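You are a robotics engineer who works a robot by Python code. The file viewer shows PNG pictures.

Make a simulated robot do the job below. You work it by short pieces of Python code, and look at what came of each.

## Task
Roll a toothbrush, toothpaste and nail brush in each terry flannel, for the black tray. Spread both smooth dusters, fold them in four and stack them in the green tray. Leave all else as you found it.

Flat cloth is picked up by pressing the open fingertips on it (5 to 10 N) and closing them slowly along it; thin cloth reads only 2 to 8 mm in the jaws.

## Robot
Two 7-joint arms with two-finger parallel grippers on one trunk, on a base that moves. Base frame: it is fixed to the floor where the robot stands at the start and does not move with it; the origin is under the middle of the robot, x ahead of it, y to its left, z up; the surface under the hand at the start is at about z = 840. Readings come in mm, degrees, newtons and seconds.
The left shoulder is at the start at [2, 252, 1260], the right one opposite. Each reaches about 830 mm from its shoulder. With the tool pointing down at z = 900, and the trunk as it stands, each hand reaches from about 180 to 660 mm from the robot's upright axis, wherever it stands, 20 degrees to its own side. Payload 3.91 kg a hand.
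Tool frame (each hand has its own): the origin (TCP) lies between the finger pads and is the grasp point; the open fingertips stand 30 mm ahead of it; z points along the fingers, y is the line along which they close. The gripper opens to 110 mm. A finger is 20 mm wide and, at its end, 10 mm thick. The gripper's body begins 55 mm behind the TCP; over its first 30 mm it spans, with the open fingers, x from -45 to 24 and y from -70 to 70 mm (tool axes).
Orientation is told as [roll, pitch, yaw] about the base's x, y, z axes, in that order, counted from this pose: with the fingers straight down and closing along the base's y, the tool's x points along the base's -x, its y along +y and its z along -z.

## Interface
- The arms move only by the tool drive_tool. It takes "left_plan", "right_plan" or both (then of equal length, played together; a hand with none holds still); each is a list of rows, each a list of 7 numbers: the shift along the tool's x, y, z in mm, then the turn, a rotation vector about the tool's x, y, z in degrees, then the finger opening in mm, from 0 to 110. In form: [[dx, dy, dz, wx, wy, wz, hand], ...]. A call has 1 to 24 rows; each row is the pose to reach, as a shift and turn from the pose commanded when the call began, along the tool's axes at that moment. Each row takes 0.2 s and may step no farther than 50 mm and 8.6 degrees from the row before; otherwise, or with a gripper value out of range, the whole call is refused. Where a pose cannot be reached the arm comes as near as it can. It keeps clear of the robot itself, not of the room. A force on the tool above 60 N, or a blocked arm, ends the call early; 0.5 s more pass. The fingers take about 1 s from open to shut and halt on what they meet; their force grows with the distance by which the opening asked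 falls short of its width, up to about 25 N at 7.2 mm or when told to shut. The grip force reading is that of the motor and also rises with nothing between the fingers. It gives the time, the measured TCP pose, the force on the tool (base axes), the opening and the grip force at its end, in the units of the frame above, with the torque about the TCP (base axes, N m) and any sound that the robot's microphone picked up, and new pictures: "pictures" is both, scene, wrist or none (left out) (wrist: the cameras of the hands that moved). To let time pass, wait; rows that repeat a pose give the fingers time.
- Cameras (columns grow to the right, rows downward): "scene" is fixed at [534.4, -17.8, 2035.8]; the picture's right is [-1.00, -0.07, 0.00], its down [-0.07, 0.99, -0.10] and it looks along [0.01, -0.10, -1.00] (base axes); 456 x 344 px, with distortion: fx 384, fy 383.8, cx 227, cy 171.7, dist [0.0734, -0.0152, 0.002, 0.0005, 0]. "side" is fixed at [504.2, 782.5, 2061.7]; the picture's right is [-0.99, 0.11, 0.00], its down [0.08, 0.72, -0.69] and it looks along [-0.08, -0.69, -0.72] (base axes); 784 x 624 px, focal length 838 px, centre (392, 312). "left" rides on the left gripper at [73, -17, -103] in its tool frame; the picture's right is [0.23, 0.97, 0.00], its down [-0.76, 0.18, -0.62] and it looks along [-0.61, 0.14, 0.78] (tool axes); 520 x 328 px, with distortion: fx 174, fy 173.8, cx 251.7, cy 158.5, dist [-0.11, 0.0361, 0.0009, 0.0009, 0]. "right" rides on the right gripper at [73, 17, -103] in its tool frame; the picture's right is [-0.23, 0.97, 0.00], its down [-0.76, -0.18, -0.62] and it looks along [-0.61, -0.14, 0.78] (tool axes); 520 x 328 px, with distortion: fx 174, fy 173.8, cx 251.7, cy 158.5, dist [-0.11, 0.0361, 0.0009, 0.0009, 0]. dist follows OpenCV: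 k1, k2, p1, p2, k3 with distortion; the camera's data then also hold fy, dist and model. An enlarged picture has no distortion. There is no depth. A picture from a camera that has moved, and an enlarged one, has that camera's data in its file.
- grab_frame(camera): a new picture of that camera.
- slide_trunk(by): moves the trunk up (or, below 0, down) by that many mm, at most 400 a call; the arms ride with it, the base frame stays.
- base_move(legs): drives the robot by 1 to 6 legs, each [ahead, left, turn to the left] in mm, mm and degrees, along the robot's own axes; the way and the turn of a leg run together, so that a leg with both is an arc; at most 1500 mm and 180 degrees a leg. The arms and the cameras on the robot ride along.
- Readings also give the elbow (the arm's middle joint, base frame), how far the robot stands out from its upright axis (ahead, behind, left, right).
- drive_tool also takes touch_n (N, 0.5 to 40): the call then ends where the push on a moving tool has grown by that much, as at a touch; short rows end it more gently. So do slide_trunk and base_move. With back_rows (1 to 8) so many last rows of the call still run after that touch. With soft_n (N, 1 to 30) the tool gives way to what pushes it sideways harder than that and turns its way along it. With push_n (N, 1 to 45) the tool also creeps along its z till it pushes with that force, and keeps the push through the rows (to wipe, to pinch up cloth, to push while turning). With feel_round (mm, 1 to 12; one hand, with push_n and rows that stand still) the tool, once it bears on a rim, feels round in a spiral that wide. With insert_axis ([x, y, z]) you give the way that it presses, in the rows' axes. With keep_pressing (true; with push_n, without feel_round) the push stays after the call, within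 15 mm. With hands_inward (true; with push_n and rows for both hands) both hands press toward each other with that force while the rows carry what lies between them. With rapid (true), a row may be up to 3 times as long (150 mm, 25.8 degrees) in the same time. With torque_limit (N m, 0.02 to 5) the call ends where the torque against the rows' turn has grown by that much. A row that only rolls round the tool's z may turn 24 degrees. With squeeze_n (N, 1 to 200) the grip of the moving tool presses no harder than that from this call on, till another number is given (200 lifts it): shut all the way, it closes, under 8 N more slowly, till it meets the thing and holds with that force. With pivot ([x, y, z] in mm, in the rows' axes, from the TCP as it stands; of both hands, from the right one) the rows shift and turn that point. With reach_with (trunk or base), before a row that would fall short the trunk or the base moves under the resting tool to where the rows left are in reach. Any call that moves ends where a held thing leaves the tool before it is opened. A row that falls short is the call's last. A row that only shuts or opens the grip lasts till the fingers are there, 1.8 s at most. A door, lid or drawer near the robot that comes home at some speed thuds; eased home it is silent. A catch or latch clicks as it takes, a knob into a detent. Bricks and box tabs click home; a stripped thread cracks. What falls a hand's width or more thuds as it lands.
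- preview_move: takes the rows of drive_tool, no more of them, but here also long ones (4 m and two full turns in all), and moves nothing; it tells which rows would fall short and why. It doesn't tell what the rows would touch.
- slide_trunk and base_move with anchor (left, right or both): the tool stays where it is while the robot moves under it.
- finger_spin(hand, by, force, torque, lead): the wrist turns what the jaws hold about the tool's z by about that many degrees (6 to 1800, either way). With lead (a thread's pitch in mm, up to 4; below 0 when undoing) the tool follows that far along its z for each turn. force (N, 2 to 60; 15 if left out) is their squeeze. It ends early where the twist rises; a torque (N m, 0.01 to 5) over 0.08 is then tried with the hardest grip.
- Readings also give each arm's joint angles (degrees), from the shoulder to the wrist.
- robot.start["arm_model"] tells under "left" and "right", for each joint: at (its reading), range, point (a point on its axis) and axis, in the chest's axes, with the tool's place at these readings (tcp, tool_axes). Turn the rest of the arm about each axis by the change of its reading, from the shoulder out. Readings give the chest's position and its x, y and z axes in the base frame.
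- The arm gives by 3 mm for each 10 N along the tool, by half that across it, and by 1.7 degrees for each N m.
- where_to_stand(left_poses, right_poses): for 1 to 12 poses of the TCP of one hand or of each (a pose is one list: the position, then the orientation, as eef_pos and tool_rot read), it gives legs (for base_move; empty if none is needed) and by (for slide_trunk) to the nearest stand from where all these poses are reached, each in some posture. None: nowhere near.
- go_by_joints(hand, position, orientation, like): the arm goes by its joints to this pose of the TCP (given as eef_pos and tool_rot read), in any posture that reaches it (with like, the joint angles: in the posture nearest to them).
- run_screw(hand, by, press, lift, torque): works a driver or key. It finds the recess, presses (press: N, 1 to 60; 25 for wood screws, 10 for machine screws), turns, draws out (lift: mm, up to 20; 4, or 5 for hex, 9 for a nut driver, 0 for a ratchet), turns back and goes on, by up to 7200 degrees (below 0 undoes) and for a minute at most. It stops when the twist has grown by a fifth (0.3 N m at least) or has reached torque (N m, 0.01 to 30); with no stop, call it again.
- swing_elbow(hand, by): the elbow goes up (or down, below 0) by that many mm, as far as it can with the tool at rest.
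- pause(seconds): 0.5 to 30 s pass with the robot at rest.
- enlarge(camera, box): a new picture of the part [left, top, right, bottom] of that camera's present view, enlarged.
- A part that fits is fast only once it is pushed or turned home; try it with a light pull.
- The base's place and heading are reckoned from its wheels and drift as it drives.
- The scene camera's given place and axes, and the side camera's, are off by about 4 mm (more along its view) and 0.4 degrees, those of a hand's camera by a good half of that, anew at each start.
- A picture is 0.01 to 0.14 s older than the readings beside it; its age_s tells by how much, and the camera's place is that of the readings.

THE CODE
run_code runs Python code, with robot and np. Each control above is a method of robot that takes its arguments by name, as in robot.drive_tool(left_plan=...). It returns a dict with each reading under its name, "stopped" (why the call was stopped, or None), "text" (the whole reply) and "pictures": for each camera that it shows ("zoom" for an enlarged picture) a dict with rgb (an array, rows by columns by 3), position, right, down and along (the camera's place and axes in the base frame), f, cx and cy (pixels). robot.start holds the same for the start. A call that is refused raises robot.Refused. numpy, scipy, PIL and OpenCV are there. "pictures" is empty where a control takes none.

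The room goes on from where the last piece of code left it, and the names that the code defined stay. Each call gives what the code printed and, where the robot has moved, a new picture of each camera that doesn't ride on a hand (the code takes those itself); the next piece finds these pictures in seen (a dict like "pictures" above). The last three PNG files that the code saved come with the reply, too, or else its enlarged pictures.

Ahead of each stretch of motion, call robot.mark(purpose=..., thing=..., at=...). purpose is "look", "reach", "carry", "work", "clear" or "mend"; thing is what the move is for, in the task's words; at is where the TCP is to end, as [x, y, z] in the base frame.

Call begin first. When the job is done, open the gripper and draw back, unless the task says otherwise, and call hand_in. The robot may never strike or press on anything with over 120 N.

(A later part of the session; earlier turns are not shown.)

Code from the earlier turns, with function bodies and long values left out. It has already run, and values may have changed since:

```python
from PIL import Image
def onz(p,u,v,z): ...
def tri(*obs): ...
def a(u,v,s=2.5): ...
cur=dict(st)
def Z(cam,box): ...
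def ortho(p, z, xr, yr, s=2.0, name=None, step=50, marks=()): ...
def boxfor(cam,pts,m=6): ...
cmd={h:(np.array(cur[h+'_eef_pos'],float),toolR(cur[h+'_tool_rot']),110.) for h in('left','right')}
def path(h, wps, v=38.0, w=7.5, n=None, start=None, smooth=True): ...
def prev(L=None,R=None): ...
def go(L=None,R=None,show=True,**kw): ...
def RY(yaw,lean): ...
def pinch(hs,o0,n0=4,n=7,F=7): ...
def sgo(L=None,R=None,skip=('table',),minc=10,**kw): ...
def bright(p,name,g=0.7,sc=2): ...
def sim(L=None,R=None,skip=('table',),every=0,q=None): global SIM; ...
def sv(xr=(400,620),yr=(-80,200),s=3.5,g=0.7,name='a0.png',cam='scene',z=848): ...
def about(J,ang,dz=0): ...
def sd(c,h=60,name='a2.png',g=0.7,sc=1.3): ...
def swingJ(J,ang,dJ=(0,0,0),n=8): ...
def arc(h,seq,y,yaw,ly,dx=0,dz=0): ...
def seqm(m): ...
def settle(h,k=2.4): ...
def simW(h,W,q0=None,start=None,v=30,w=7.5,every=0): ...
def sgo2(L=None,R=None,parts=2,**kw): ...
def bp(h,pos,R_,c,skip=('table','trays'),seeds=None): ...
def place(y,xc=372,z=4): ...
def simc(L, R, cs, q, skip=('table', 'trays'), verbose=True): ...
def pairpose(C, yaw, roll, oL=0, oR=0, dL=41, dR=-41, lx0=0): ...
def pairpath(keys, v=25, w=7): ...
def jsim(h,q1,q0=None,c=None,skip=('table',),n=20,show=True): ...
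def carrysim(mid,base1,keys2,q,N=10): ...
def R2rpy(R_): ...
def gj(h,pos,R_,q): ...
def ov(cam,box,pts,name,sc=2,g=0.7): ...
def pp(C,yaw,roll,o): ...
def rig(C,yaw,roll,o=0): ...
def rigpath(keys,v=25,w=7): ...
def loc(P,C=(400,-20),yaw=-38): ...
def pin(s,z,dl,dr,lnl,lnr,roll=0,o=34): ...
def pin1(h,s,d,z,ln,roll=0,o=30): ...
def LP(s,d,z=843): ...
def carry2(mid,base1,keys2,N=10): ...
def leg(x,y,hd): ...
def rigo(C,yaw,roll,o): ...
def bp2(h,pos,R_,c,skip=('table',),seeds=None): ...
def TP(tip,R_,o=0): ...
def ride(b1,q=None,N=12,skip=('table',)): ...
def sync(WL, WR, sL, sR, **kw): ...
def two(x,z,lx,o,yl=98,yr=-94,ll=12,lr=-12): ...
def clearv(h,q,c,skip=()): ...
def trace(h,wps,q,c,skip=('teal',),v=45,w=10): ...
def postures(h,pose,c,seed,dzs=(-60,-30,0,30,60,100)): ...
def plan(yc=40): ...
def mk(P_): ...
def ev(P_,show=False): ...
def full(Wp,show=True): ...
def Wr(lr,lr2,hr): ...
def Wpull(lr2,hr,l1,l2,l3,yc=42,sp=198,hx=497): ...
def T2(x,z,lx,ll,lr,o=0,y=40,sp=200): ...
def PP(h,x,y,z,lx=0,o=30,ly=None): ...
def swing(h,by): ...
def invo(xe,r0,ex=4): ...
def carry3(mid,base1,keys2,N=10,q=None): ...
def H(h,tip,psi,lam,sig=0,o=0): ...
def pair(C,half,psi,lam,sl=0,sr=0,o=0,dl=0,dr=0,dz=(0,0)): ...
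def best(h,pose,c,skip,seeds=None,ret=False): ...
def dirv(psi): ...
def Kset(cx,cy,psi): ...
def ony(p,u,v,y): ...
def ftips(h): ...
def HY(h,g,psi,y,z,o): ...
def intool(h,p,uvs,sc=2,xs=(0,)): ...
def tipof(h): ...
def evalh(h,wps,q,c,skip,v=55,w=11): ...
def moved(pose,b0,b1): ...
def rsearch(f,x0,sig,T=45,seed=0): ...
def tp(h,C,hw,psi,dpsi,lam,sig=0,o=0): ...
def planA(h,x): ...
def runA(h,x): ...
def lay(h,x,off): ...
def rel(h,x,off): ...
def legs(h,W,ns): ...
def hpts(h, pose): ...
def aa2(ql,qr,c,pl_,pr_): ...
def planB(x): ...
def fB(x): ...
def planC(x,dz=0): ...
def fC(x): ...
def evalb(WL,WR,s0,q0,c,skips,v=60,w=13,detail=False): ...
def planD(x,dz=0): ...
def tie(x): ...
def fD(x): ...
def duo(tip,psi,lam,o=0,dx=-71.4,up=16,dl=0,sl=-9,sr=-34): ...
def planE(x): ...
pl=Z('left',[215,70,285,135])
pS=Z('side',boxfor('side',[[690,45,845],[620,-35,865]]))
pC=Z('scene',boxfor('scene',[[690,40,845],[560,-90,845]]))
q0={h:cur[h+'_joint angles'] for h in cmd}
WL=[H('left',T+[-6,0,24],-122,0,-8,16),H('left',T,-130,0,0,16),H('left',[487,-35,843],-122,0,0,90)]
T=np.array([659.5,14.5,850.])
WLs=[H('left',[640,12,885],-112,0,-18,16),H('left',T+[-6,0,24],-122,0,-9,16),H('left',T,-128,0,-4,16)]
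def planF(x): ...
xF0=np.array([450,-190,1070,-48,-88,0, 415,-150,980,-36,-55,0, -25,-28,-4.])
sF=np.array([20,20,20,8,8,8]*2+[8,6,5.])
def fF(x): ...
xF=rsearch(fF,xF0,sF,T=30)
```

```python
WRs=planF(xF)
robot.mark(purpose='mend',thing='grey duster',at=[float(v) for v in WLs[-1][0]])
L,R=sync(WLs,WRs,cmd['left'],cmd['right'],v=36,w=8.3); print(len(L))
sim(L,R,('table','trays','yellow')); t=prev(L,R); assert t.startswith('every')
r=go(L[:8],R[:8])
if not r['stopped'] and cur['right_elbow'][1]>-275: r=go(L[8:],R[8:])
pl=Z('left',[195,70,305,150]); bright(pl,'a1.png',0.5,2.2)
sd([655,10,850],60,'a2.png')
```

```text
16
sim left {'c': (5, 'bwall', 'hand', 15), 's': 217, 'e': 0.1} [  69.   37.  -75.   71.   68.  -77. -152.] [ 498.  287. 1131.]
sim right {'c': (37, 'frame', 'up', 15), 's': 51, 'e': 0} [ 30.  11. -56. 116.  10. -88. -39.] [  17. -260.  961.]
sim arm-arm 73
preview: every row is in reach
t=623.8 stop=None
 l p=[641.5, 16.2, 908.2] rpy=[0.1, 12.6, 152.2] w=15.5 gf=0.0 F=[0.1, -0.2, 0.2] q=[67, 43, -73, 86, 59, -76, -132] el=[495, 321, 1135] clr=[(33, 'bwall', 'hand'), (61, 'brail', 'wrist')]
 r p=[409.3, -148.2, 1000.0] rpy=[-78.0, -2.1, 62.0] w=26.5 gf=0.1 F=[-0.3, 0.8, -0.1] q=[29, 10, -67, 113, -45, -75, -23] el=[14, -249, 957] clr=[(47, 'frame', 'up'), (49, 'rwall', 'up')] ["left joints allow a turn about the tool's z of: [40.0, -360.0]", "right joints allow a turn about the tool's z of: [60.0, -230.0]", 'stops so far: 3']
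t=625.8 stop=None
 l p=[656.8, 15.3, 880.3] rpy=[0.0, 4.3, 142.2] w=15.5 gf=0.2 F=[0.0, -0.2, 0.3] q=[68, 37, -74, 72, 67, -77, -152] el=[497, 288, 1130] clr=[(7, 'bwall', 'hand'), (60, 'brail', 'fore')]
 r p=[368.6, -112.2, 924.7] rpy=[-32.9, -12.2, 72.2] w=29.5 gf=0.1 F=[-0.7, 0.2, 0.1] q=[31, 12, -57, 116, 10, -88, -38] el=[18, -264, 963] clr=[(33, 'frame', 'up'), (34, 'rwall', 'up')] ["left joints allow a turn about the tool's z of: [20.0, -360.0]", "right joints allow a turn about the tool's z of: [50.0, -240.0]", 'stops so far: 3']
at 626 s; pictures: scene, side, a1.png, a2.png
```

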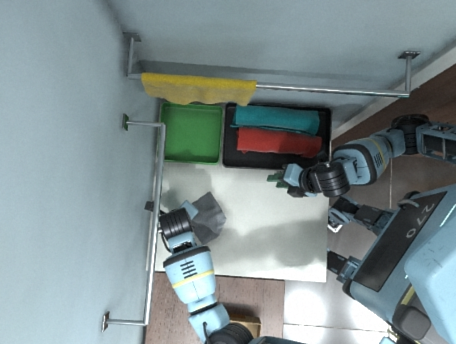

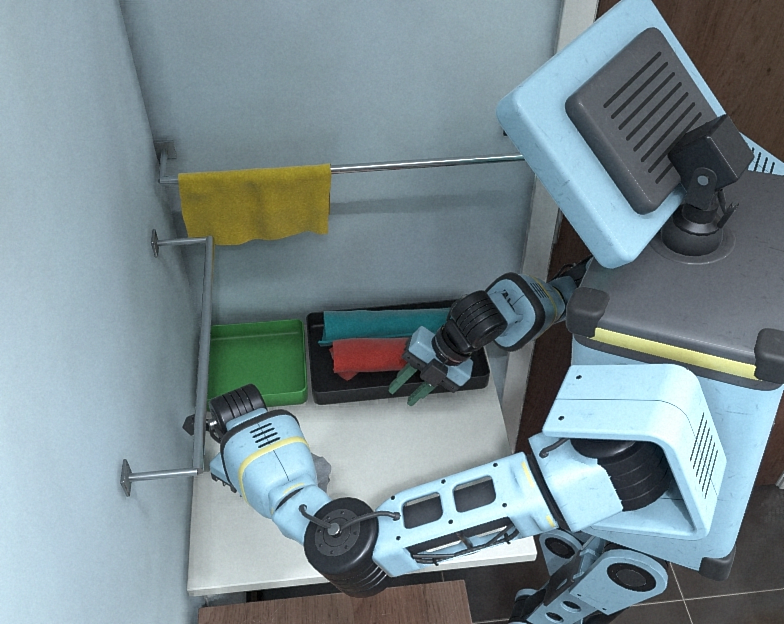

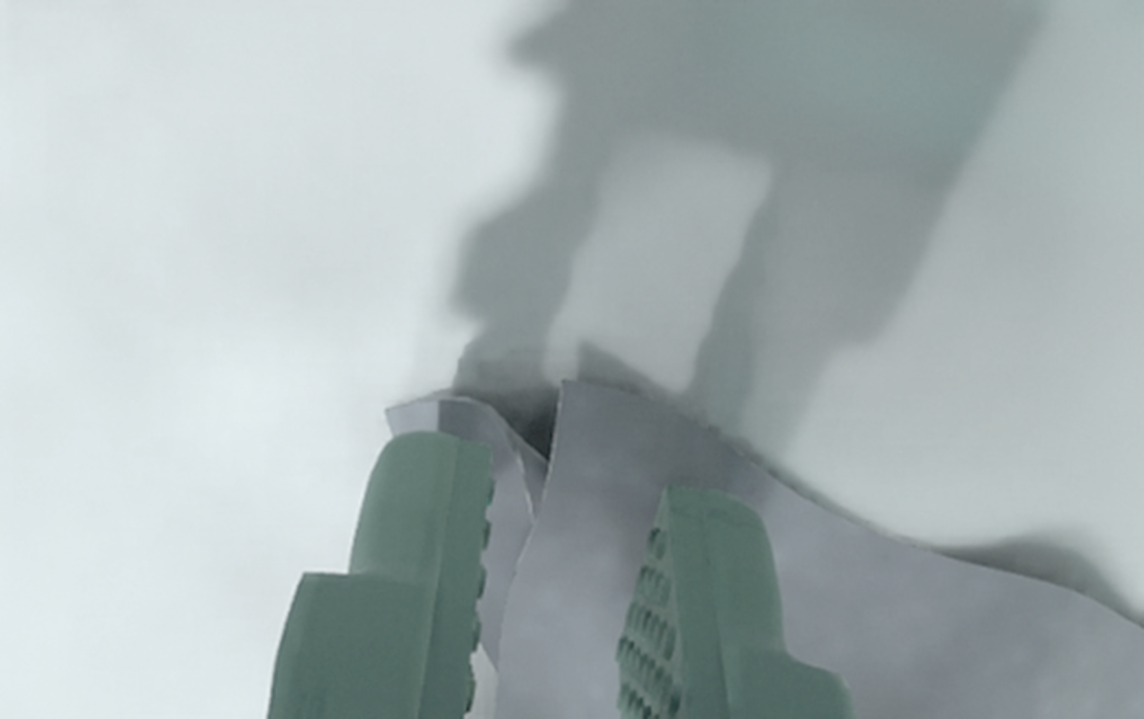

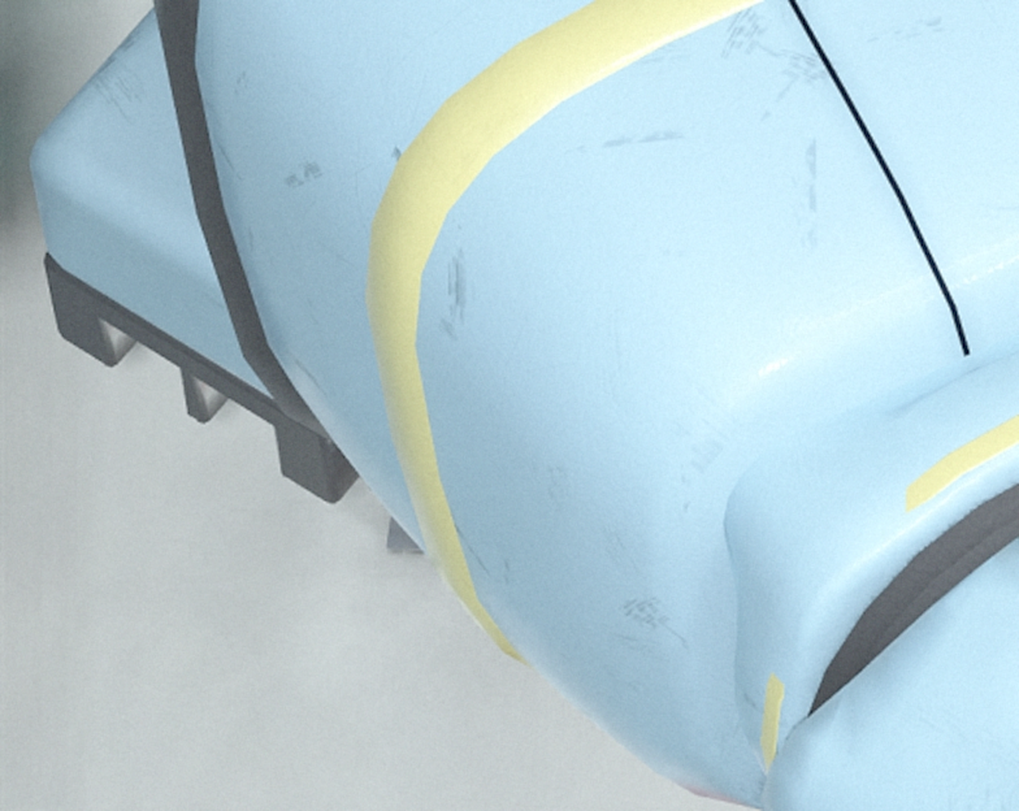

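```python
s0=H('left',[659.5,14.5,846],-128,-1.5,-4,16); r=go([s0],None,show=False)
ts=np.linspace(0,1,11)[1:]
L=[s0]*3+[(s0[0]+np.array([-168,-44,0])*(t**1.4),s0[1],16+80*min(1,t*1.5)) for t in ts]
robot.mark(purpose='mend',thing='grey duster',at=[float(v) for v in L[-1][0]])
sim(L,None,('table','trays','yellow'))
r=go(L,None,push_n=7); settle('left')
pl=Z('left',[110,0,410,190]); bright(pl,'a1.png',0.55,2)
pr=Z('right',[0,0,520,260]); bright(pr,'a2.png',0.55,2)
sv((300,650),(-170,170),2.8,z=846,name='a0.png',g=0.6)
```

```text
sim left {'c': (3, 'bwall', 'hand', 0), 's': 210, 'e': 0.2} [  62.   36.  -78.  100.   59.  -82. -123.] [ 483.  291. 1102.]
sim arm-arm 73
t=629.5 stop=None
 l p=[493.5, -29.1, 870.6] rpy=[0.8, 4.6, 141.7] w=96.5 gf=1.7 F=[5.2, 0.5, 7.6] q=[62, 36, -78, 99, 57, -82, -124] el=[481, 289, 1098] clr=[(98, 'trays', 'hand'), (140, 'box', 'up')]
 r p=[368.2, -112.1, 924.7] rpy=[-33.0, -12.2, 72.2] w=29.5 gf=0.1 F=[-0.7, 0.5, 0.3] q=[31, 12, -57, 116, 10, -88, -38] el=[17, -264, 963] clr=[(33, 'frame', 'up'), (34, 'rwall', 'up')] ["left joints allow a turn about the tool's z of: [50.0, -340.0]", 'stops so far: 3']
at 630 s; pictures: scene, side, a1.png, a2.png, a0.png
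```

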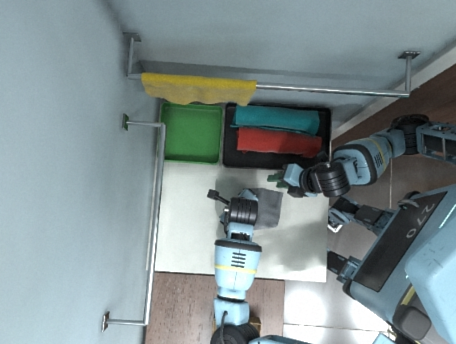

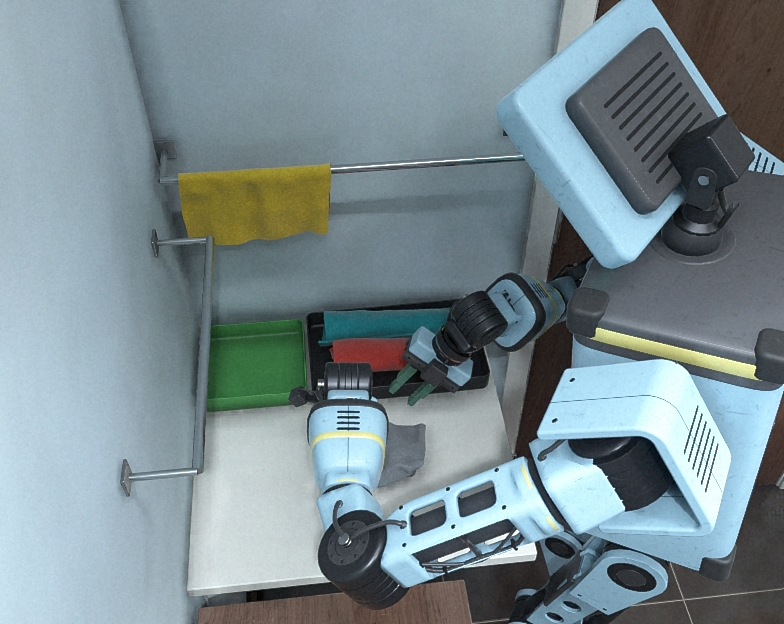

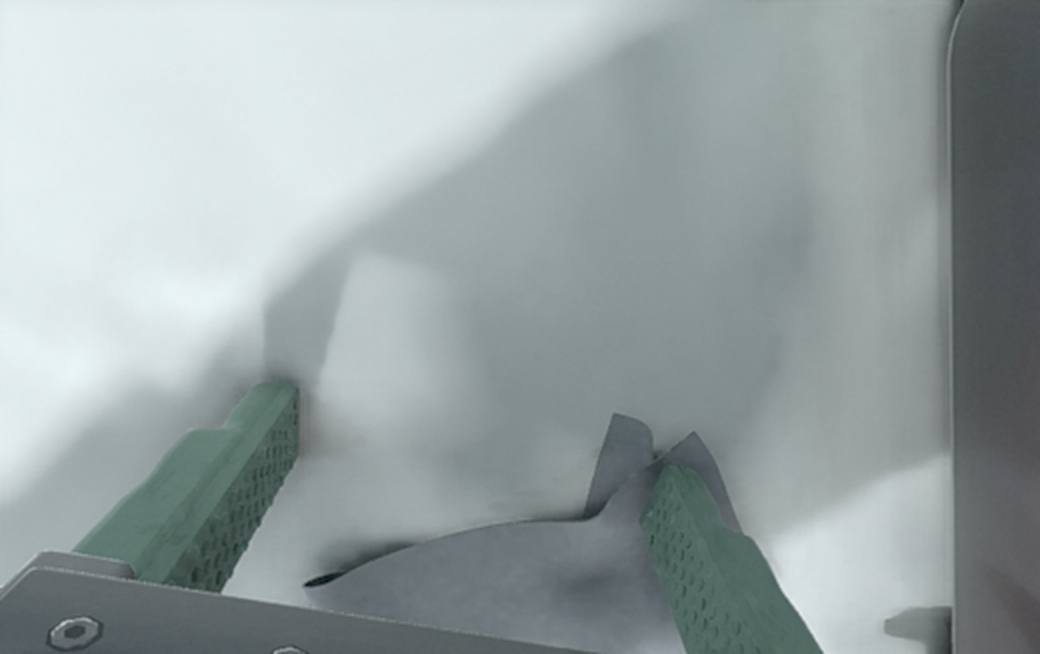

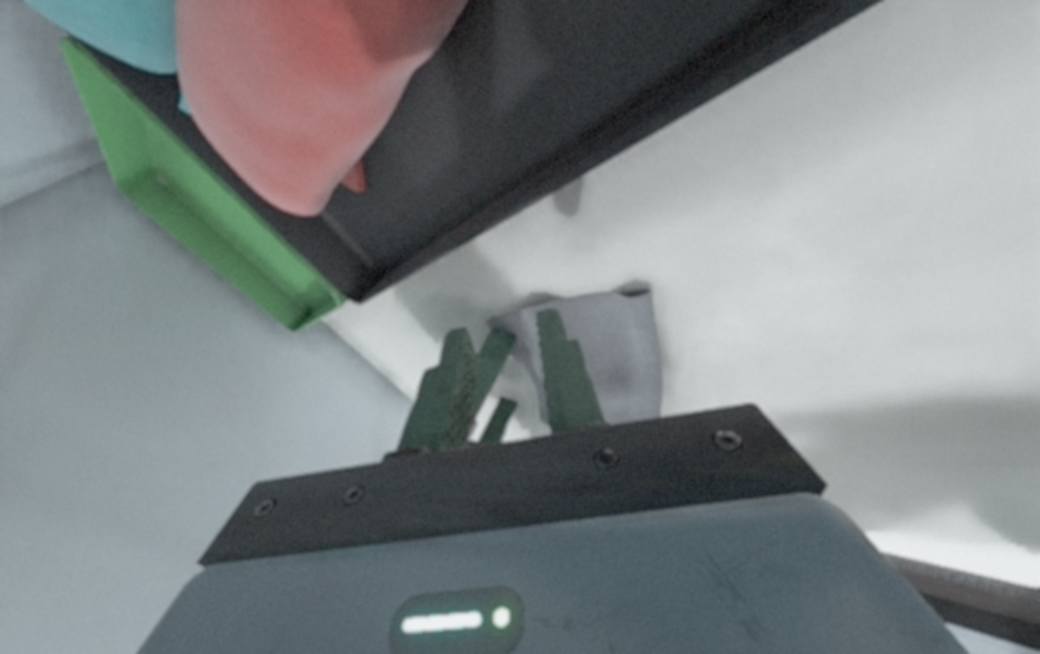

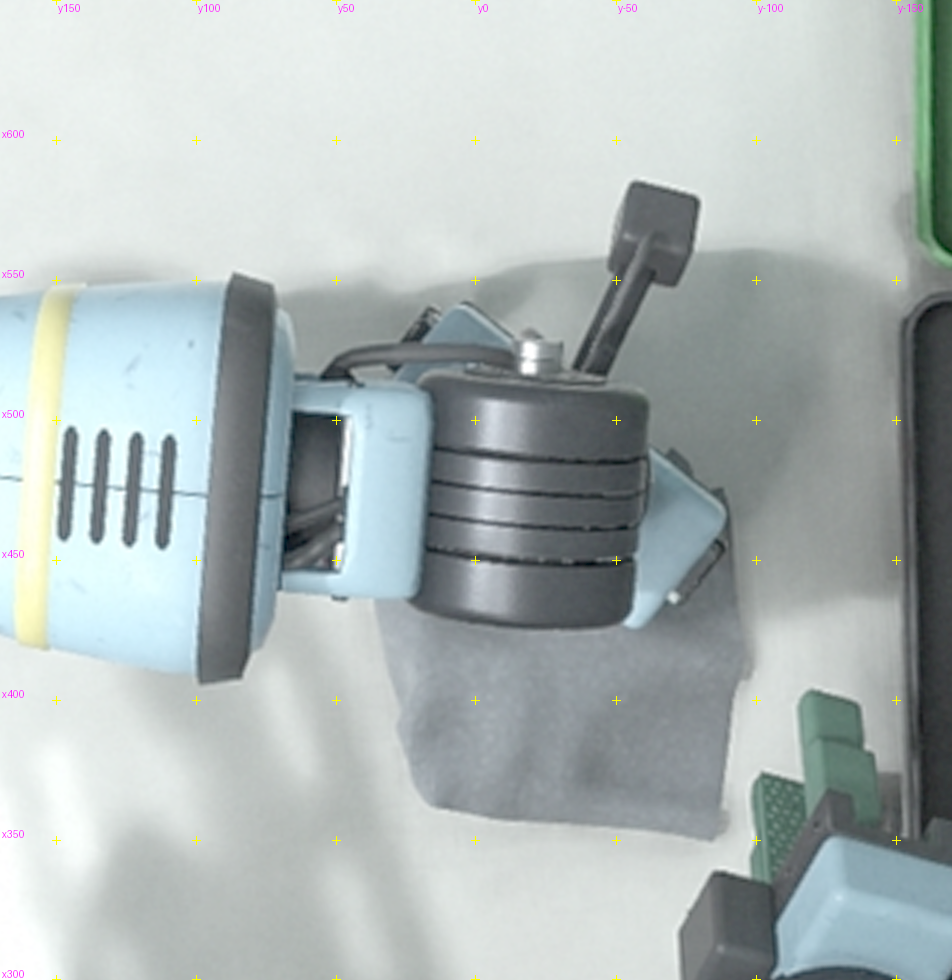

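```python
pl=Z('left',[255,100,345,175]); bright(pl,'a1.png',0.5,2.2)
pr=Z('right',[225,120,335,200]); bright(pr,'a2.png',0.5,2.2)
ortho(pl,844,(420,520),(-110,-10),9,'a0.png',10); I=Image.open('a0.png'); Image.fromarray((255*(np.array(I)/255.)**0.55).astype(np.uint8)).save('a0.png')
```

```text
at 630 s; pictures: a1.png, a2.png, a0.png
```

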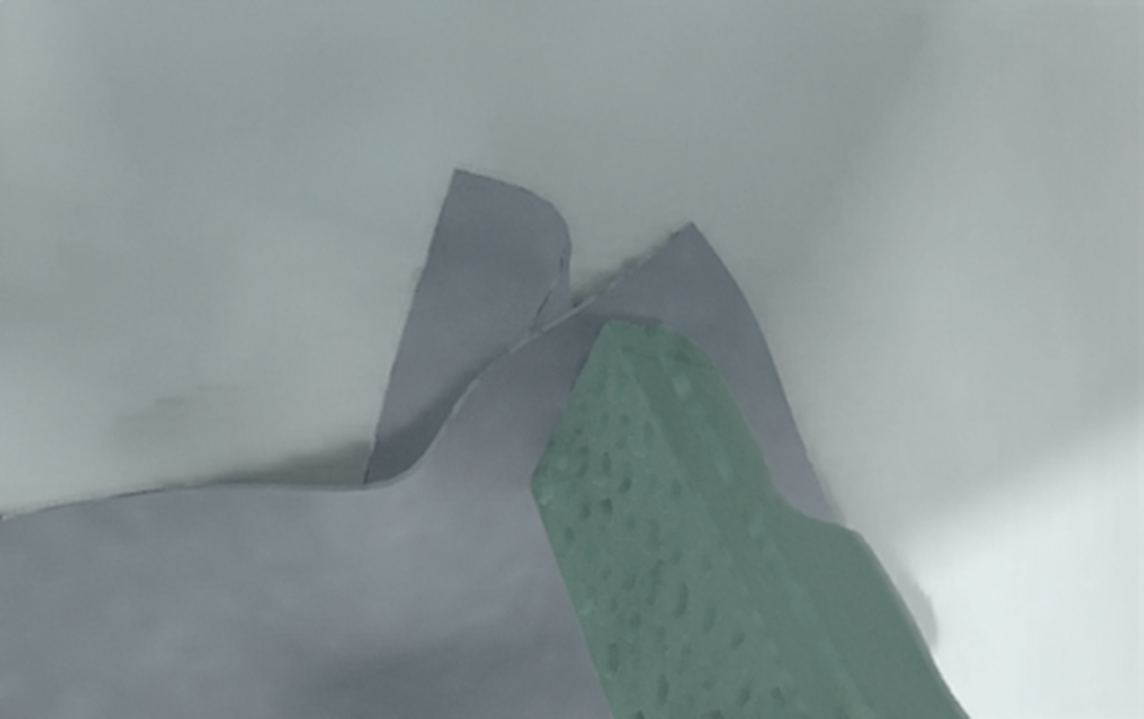

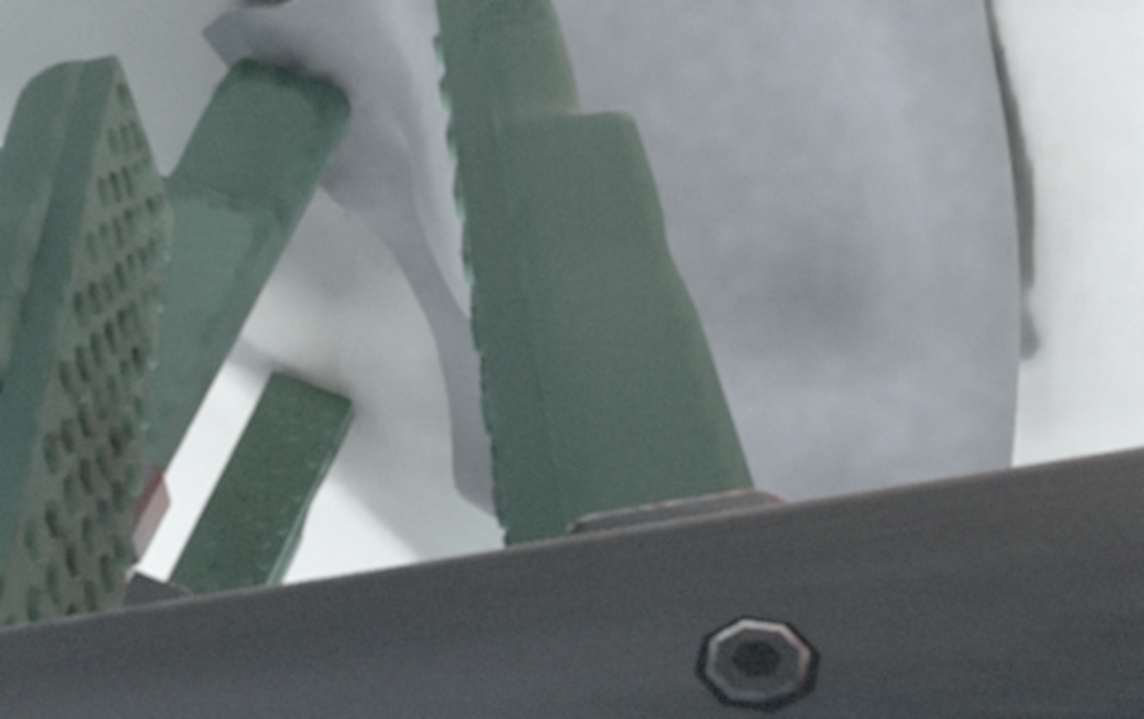

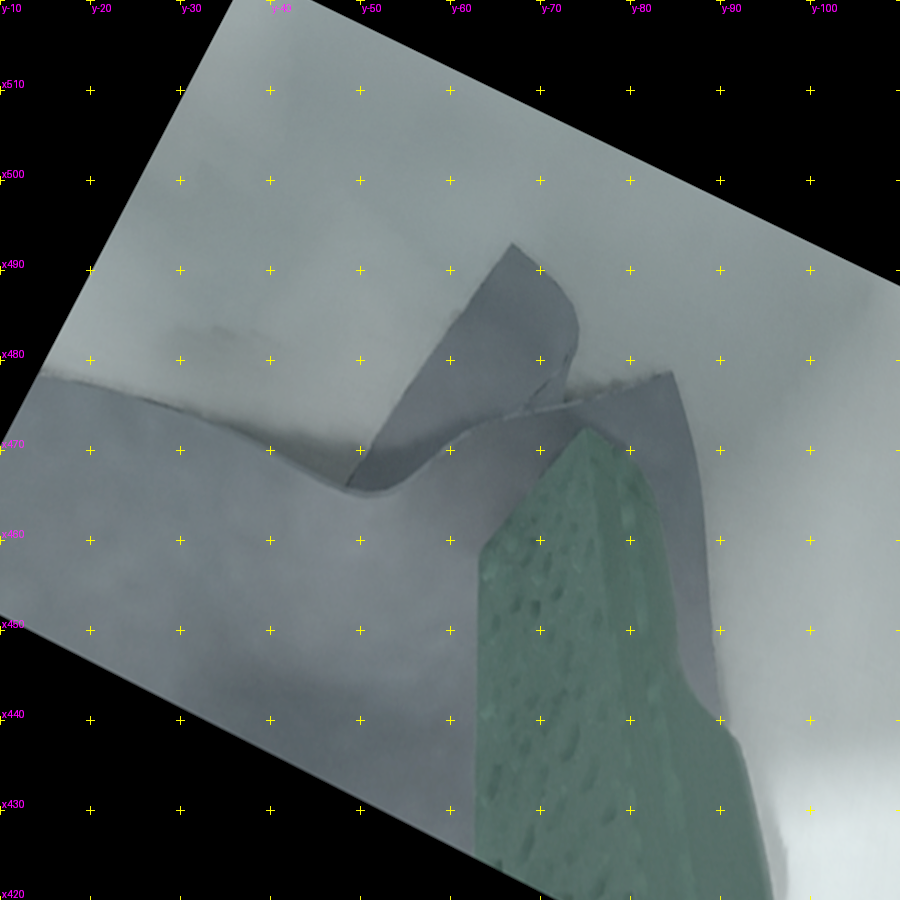

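```python
tl=tipof('left'); T=np.array([489.5,-66,845.])
WL=[H('left',tl+[0,-2,26],-124,0,-3,90),H('left',T+[3,3,22],-82,0,0,38),H('left',T,-78,0,0,38)]
q0={h:cur[h+'_joint angles'] for h in cmd}
o,q=evalb(WL,[cmd['right']]*len(WL),cmd,q0,None,('table','trays','yellow'),v=25,w=6,detail=True)
L=legs('left',WL,(2,5,2))
robot.mark(purpose='mend',thing='grey duster',at=[float(v) for v in WL[-1][0]])
r=sgo(L,None,skip=('table','trays','yellow'))
pl=Z('left',[195,70,305,160]); bright(pl,'a1.png',0.5,2.2)
ortho(pl,844,(440,520),(-110,-20),9,'a0.png',10); I=Image.open('a0.png'); Image.fromarray((255*(np.array(I)/255.)**0.55).astype(np.uint8)).save('a0.png')
```

```text
0 (52, 'err') (38, 'frame up') 70 [64, 35, -76, 100, 60, -87, -119] [31, 11, -57, 116, 11, -88, -38] [18, -263, 963]
1 (53, 'err') (38, 'frame up') 65 [61, 28, -70, 92, 59, -93, -81] [31, 11, -57, 116, 11, -88, -38] [18, -263, 963]
2 (54, 'err') (38, 'frame up') 70 [59, 26, -70, 90, 57, -91, -78] [31, 11, -57, 116, 11, -88, -38] [18, -263, 963]
sim left {'c': (129, 'box', 'up', 8), 's': 182, 'e': 0.2} [ 59.  26. -70.  90.  57. -91. -78.] [ 467.  242. 1077.]
sim arm-arm 56
preview: every row is in reach
t=631.8 stop=None
 l p=[486.9, -65.8, 875.1] rpy=[0.2, -0.8, -167.6] w=38.2 gf=0.0 F=[0.3, -0.5, 0.6] q=[59, 26, -70, 90, 57, -91, -77] el=[466, 243, 1076] clr=[(61, 'trays', 'hand'), (127, 'box', 'up')]
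 r p=[368.6, -112.2, 925.1] rpy=[-33.0, -12.2, 72.2] w=29.5 gf=0.0 F=[-0.4, 0.5, 0.0] q=[31, 12, -57, 116, 10, -88, -38] el=[18, -264, 963] clr=[(33, 'frame', 'up'), (34, 'rwall', 'up')] ["left joints allow a turn about the tool's z of: [100.0, -290.0]", 'stops so far: 3']
at 632 s; pictures: scene, side, a1.png, a0.png
```

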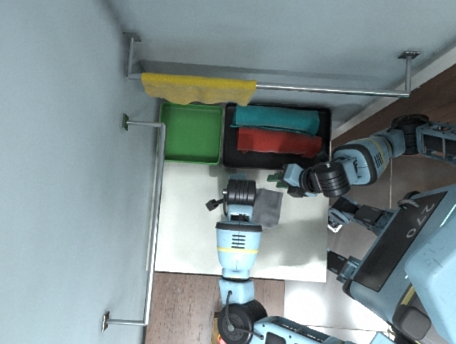

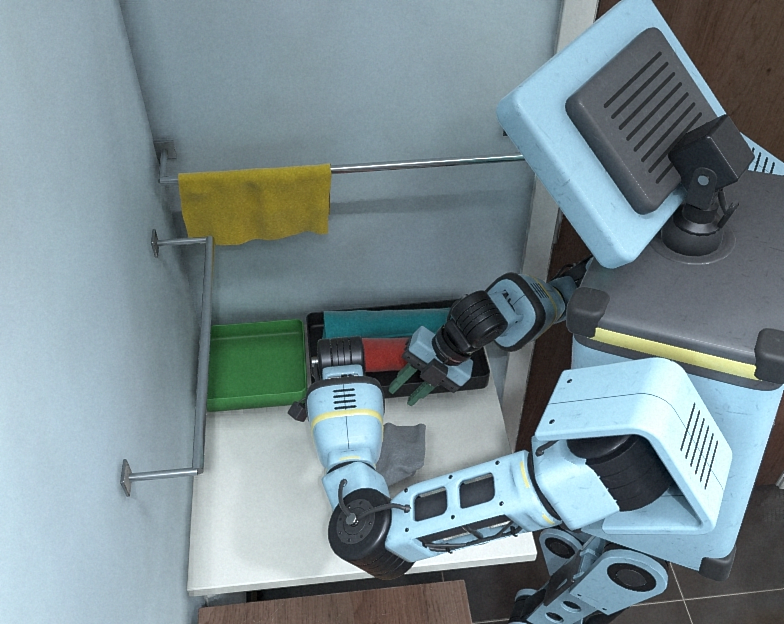

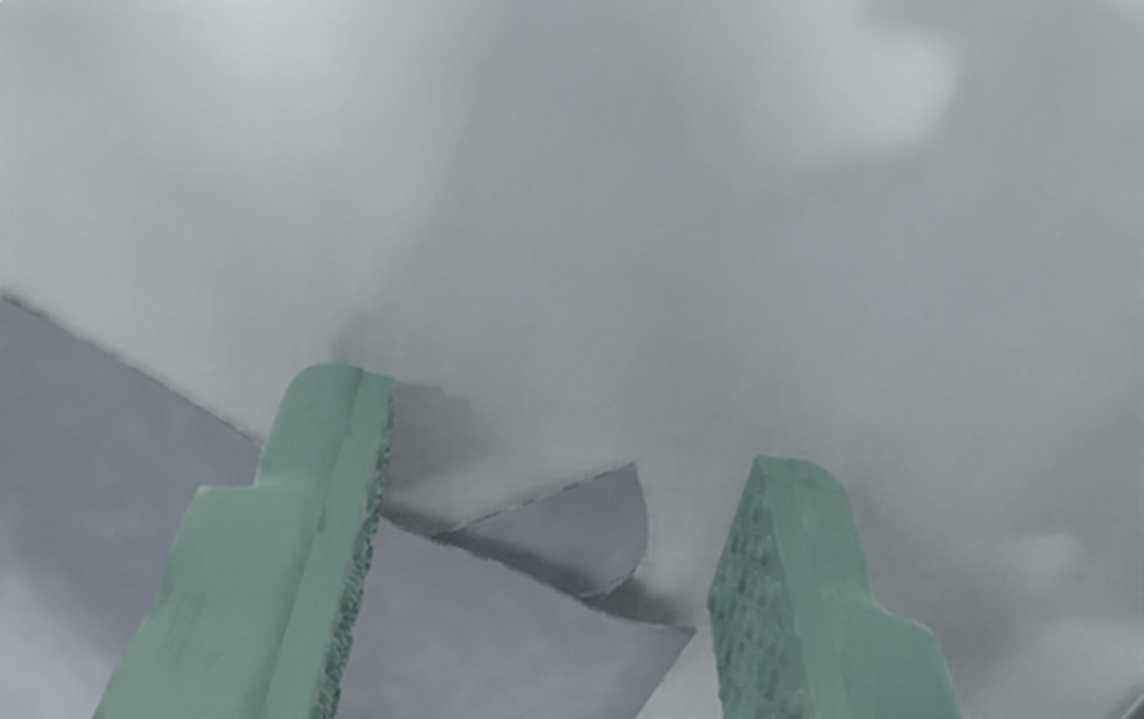

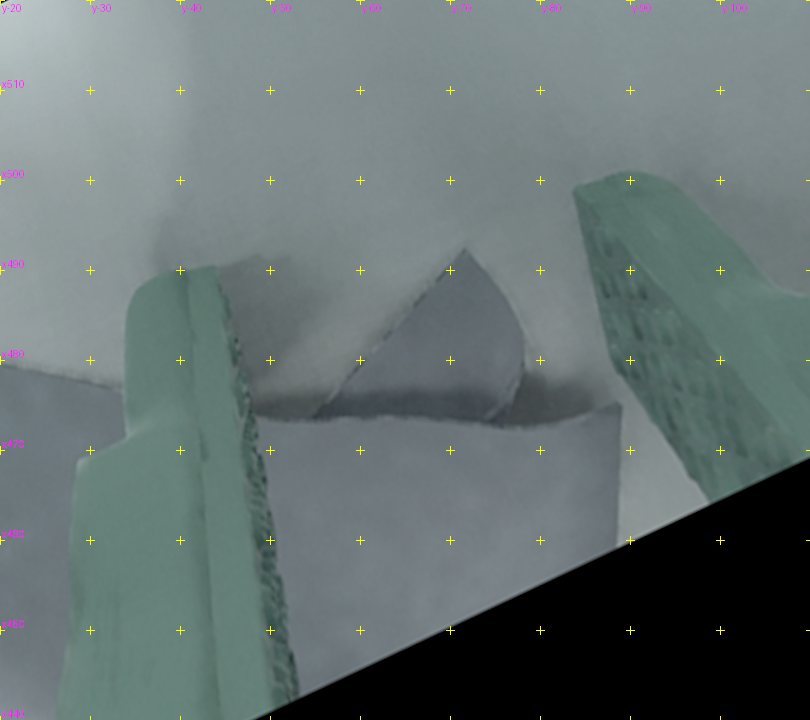

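```python
print(tipof('left'), tipof('right'))
```

```text
[489.5 -66.  845. ] [ 385. -112.  900.]
at 632 s; pictures: none, as the robot has not moved
```

```python
p=robot.grab_frame(camera='scene')['pictures']['scene']
Image.fromarray(p['rgb']).resize((1140,860),Image.LANCZOS).save('a0.png')
pl=robot.grab_frame(camera='left')['pictures']['left']; bright(pl,'a1.png',0.7,2.2)
pr=robot.grab_frame(camera='right')['pictures']['right']; bright(pr,'a2.png',0.7,2.2)
```

```text
at 632 s; pictures: a0.png, a1.png, a2.png
```

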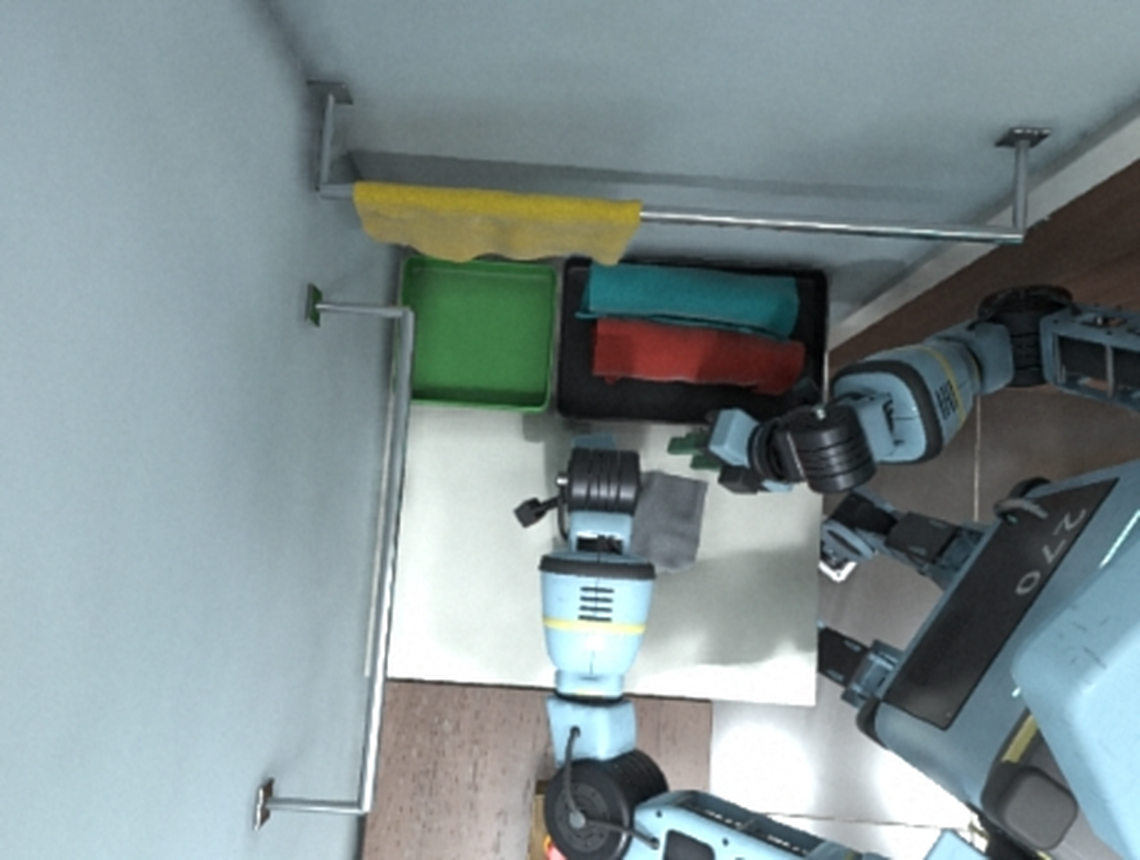

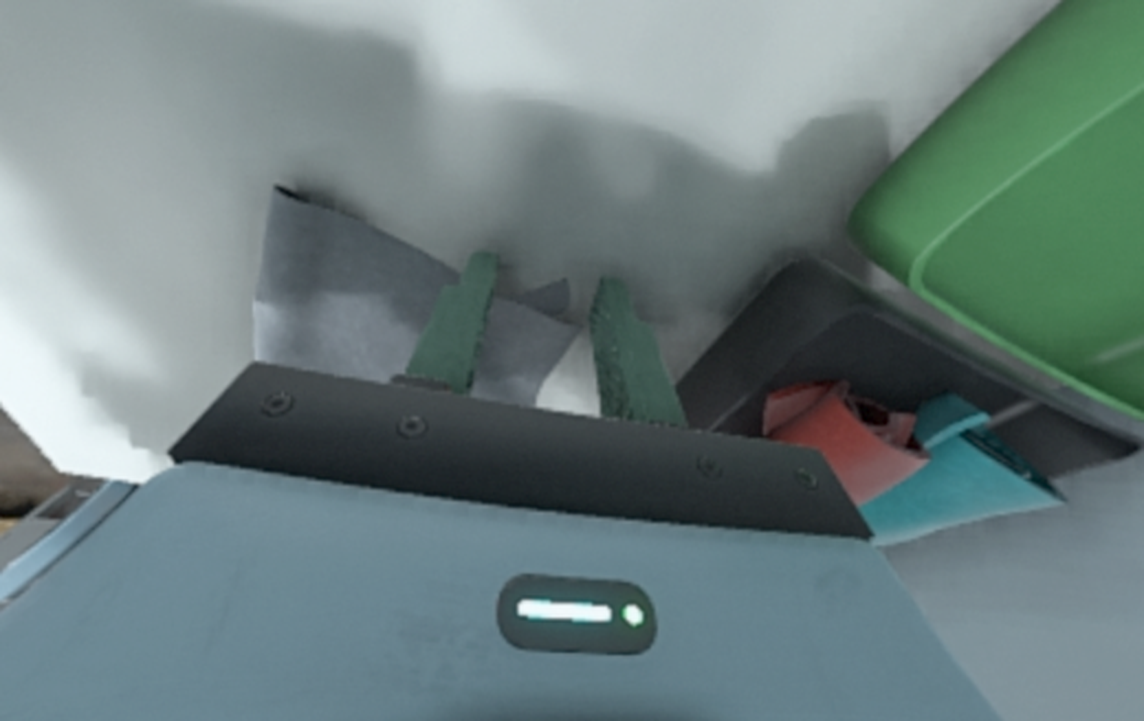

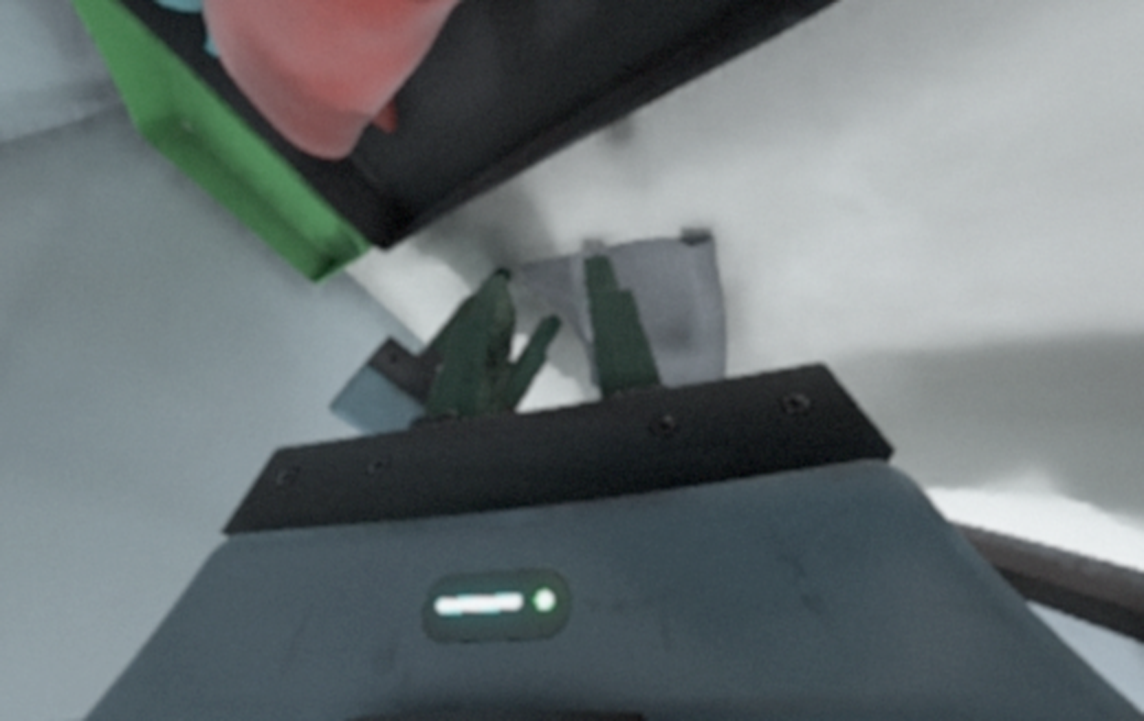

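```python
p=Z('left',[170,85,330,185]); bright(p,'a0.png',0.6,2)
im=ortho(p,841,(440,530),(-115,-15),8,'a1.png',10)
I=Image.open('a1.png'); Image.fromarray((255*(np.array(I)/255.)**0.6).astype(np.uint8)).save('a1.png')
print(cur['left_eef_pos'],cur['left_tool_rot'],cur['left_width'],cur['left_contact_force'])
```

```text
[486.9, -65.8, 875.1] [0.2, -0.8, -167.6] 38.2 [0.3, -0.5, 0.6]
at 632 s; pictures: a0.png, a1.png
```

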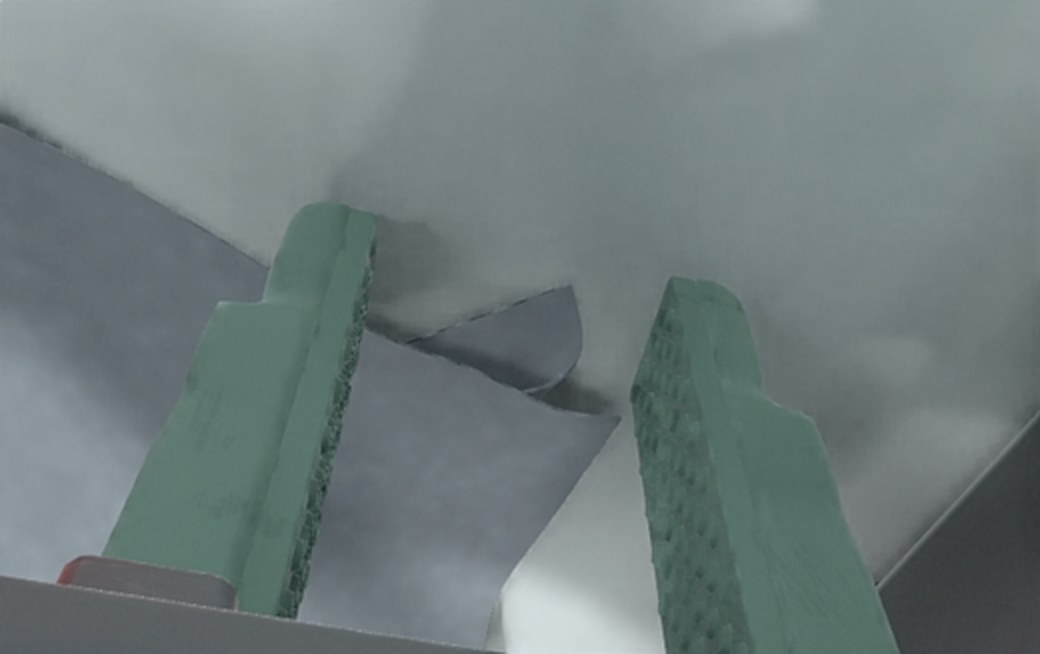

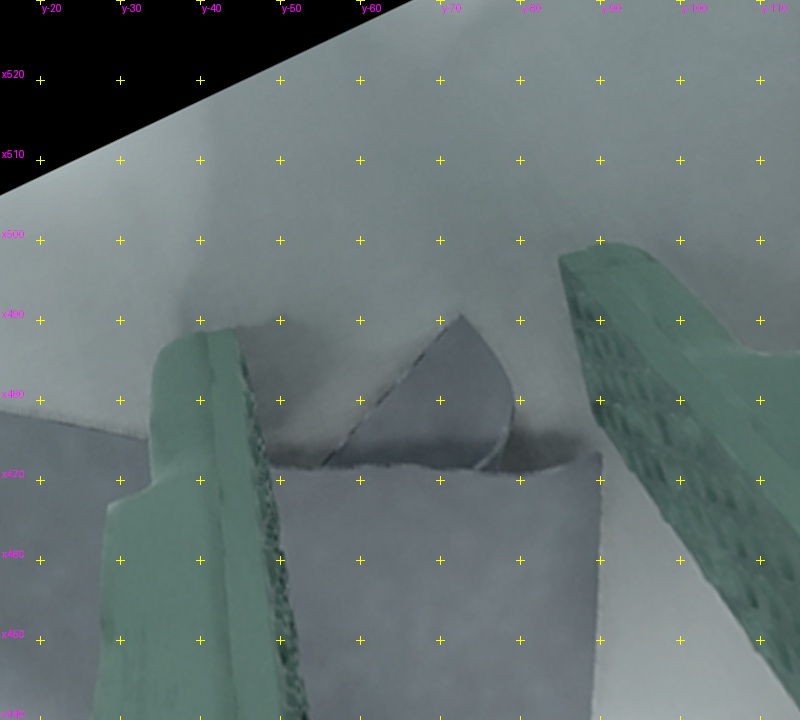

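```python
robot.mark(purpose='mend',thing='grey duster',at=[489,-69,870])
L=path('left',[H('left',[491.5,-69,842],-88,0,0,31)],n=2)
r=go(L)
p=Z('left',[170,85,330,185]); bright(p,'a0.png',0.6,2)
im=ortho(p,841,(440,530),(-115,-15),8,'a1.png',10)
I=Image.open('a1.png'); Image.fromarray((255*(np.array(I)/255.)**0.6).astype(np.uint8)).save('a1.png')
```

```text
t=632.7 stop=None
 l p=[488.4, -68.4, 871.7] rpy=[0.1, -0.9, -177.6] w=31.2 gf=0.1 F=[0.0, -0.4, 0.2] q=[60, 26, -71, 89, 58, -90, -87] el=[468, 239, 1080] clr=[(58, 'trays', 'hand'), (131, 'box', 'up')]
 r p=[368.5, -112.2, 924.9] rpy=[-33.0, -12.2, 72.2] w=29.5 gf=0.1 F=[-0.6, 0.4, 0.0] q=[31, 12, -57, 116, 10, -88, -38] el=[18, -264, 963] clr=[(33, 'frame', 'up'), (34, 'rwall', 'up')] ["left joints allow a turn about the tool's z of: [90.0, -300.0]", 'stops so far: 3']
at 633 s; pictures: scene, side, a0.png, a1.png
```

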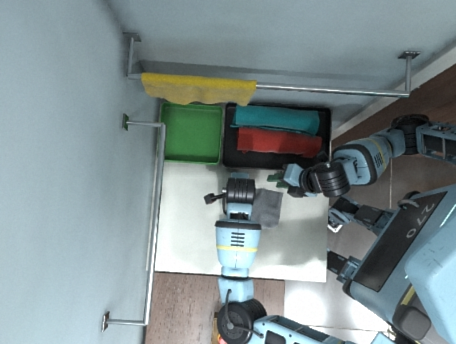

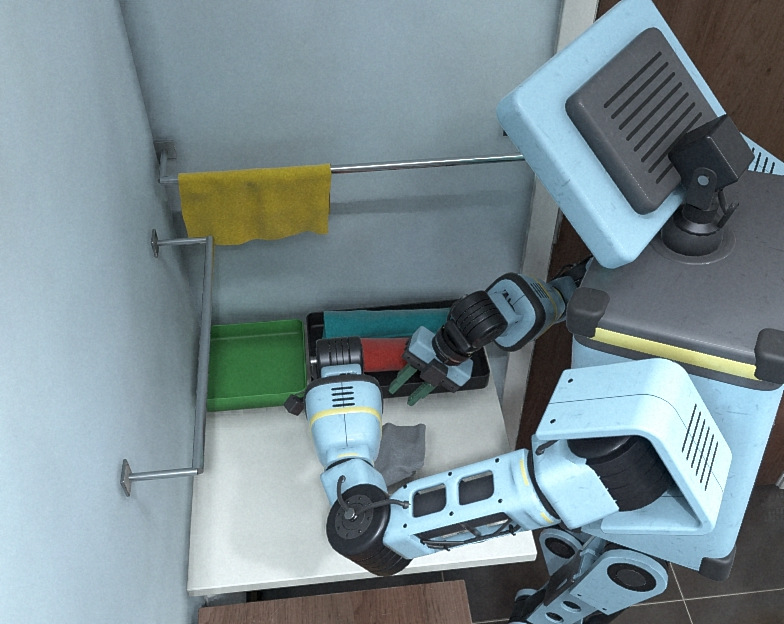

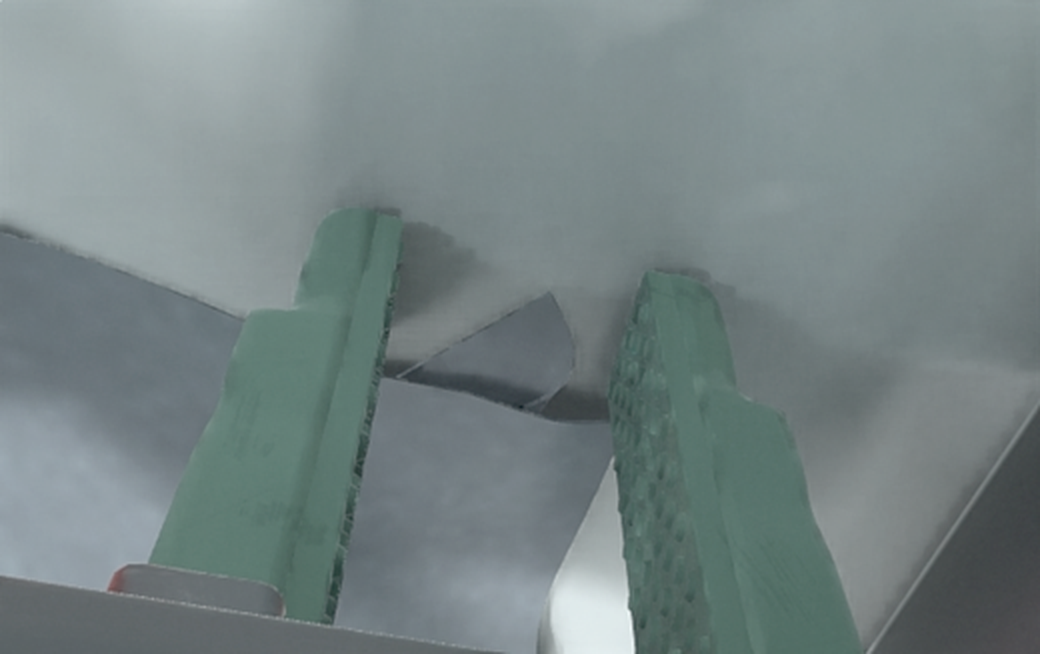

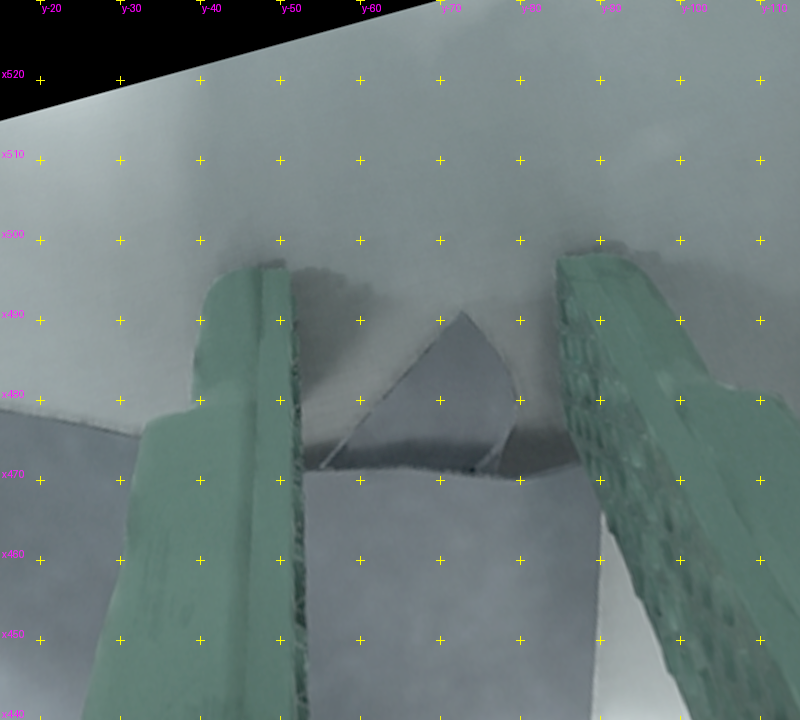

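```python
r=pinch(['left'],31,n0=3,n=7,F=6)
p=Z('left',[170,85,330,185]); bright(p,'a0.png',0.6,2)
pr=Z('right',[200,80,340,180]); bright(pr,'a1.png',0.6,2)
```

```text
t=635.8 stop=None
 l p=[488.8, -67.8, 868.7] rpy=[0.0, -0.5, -177.7] w=2.0 gf=15.3 F=[1.5, 1.3, 5.0] q=[60, 26, -72, 89, 58, -89, -87] el=[468, 239, 1079] clr=[(56, 'trays', 'hand'), (131, 'box', 'up')]
 r p=[368.4, -112.0, 924.8] rpy=[-33.0, -12.2, 72.2] w=29.5 gf=0.2 F=[-0.3, 0.3, 0.1] q=[31, 12, -57, 116, 10, -88, -38] el=[17, -264, 963] clr=[(33, 'frame', 'up'), (35, 'rwall', 'up')] ["left joints allow a turn about the tool's z of: [90.0, -300.0]", 'stops so far: 3']
at 636 s; pictures: scene, side, a0.png, a1.png
```

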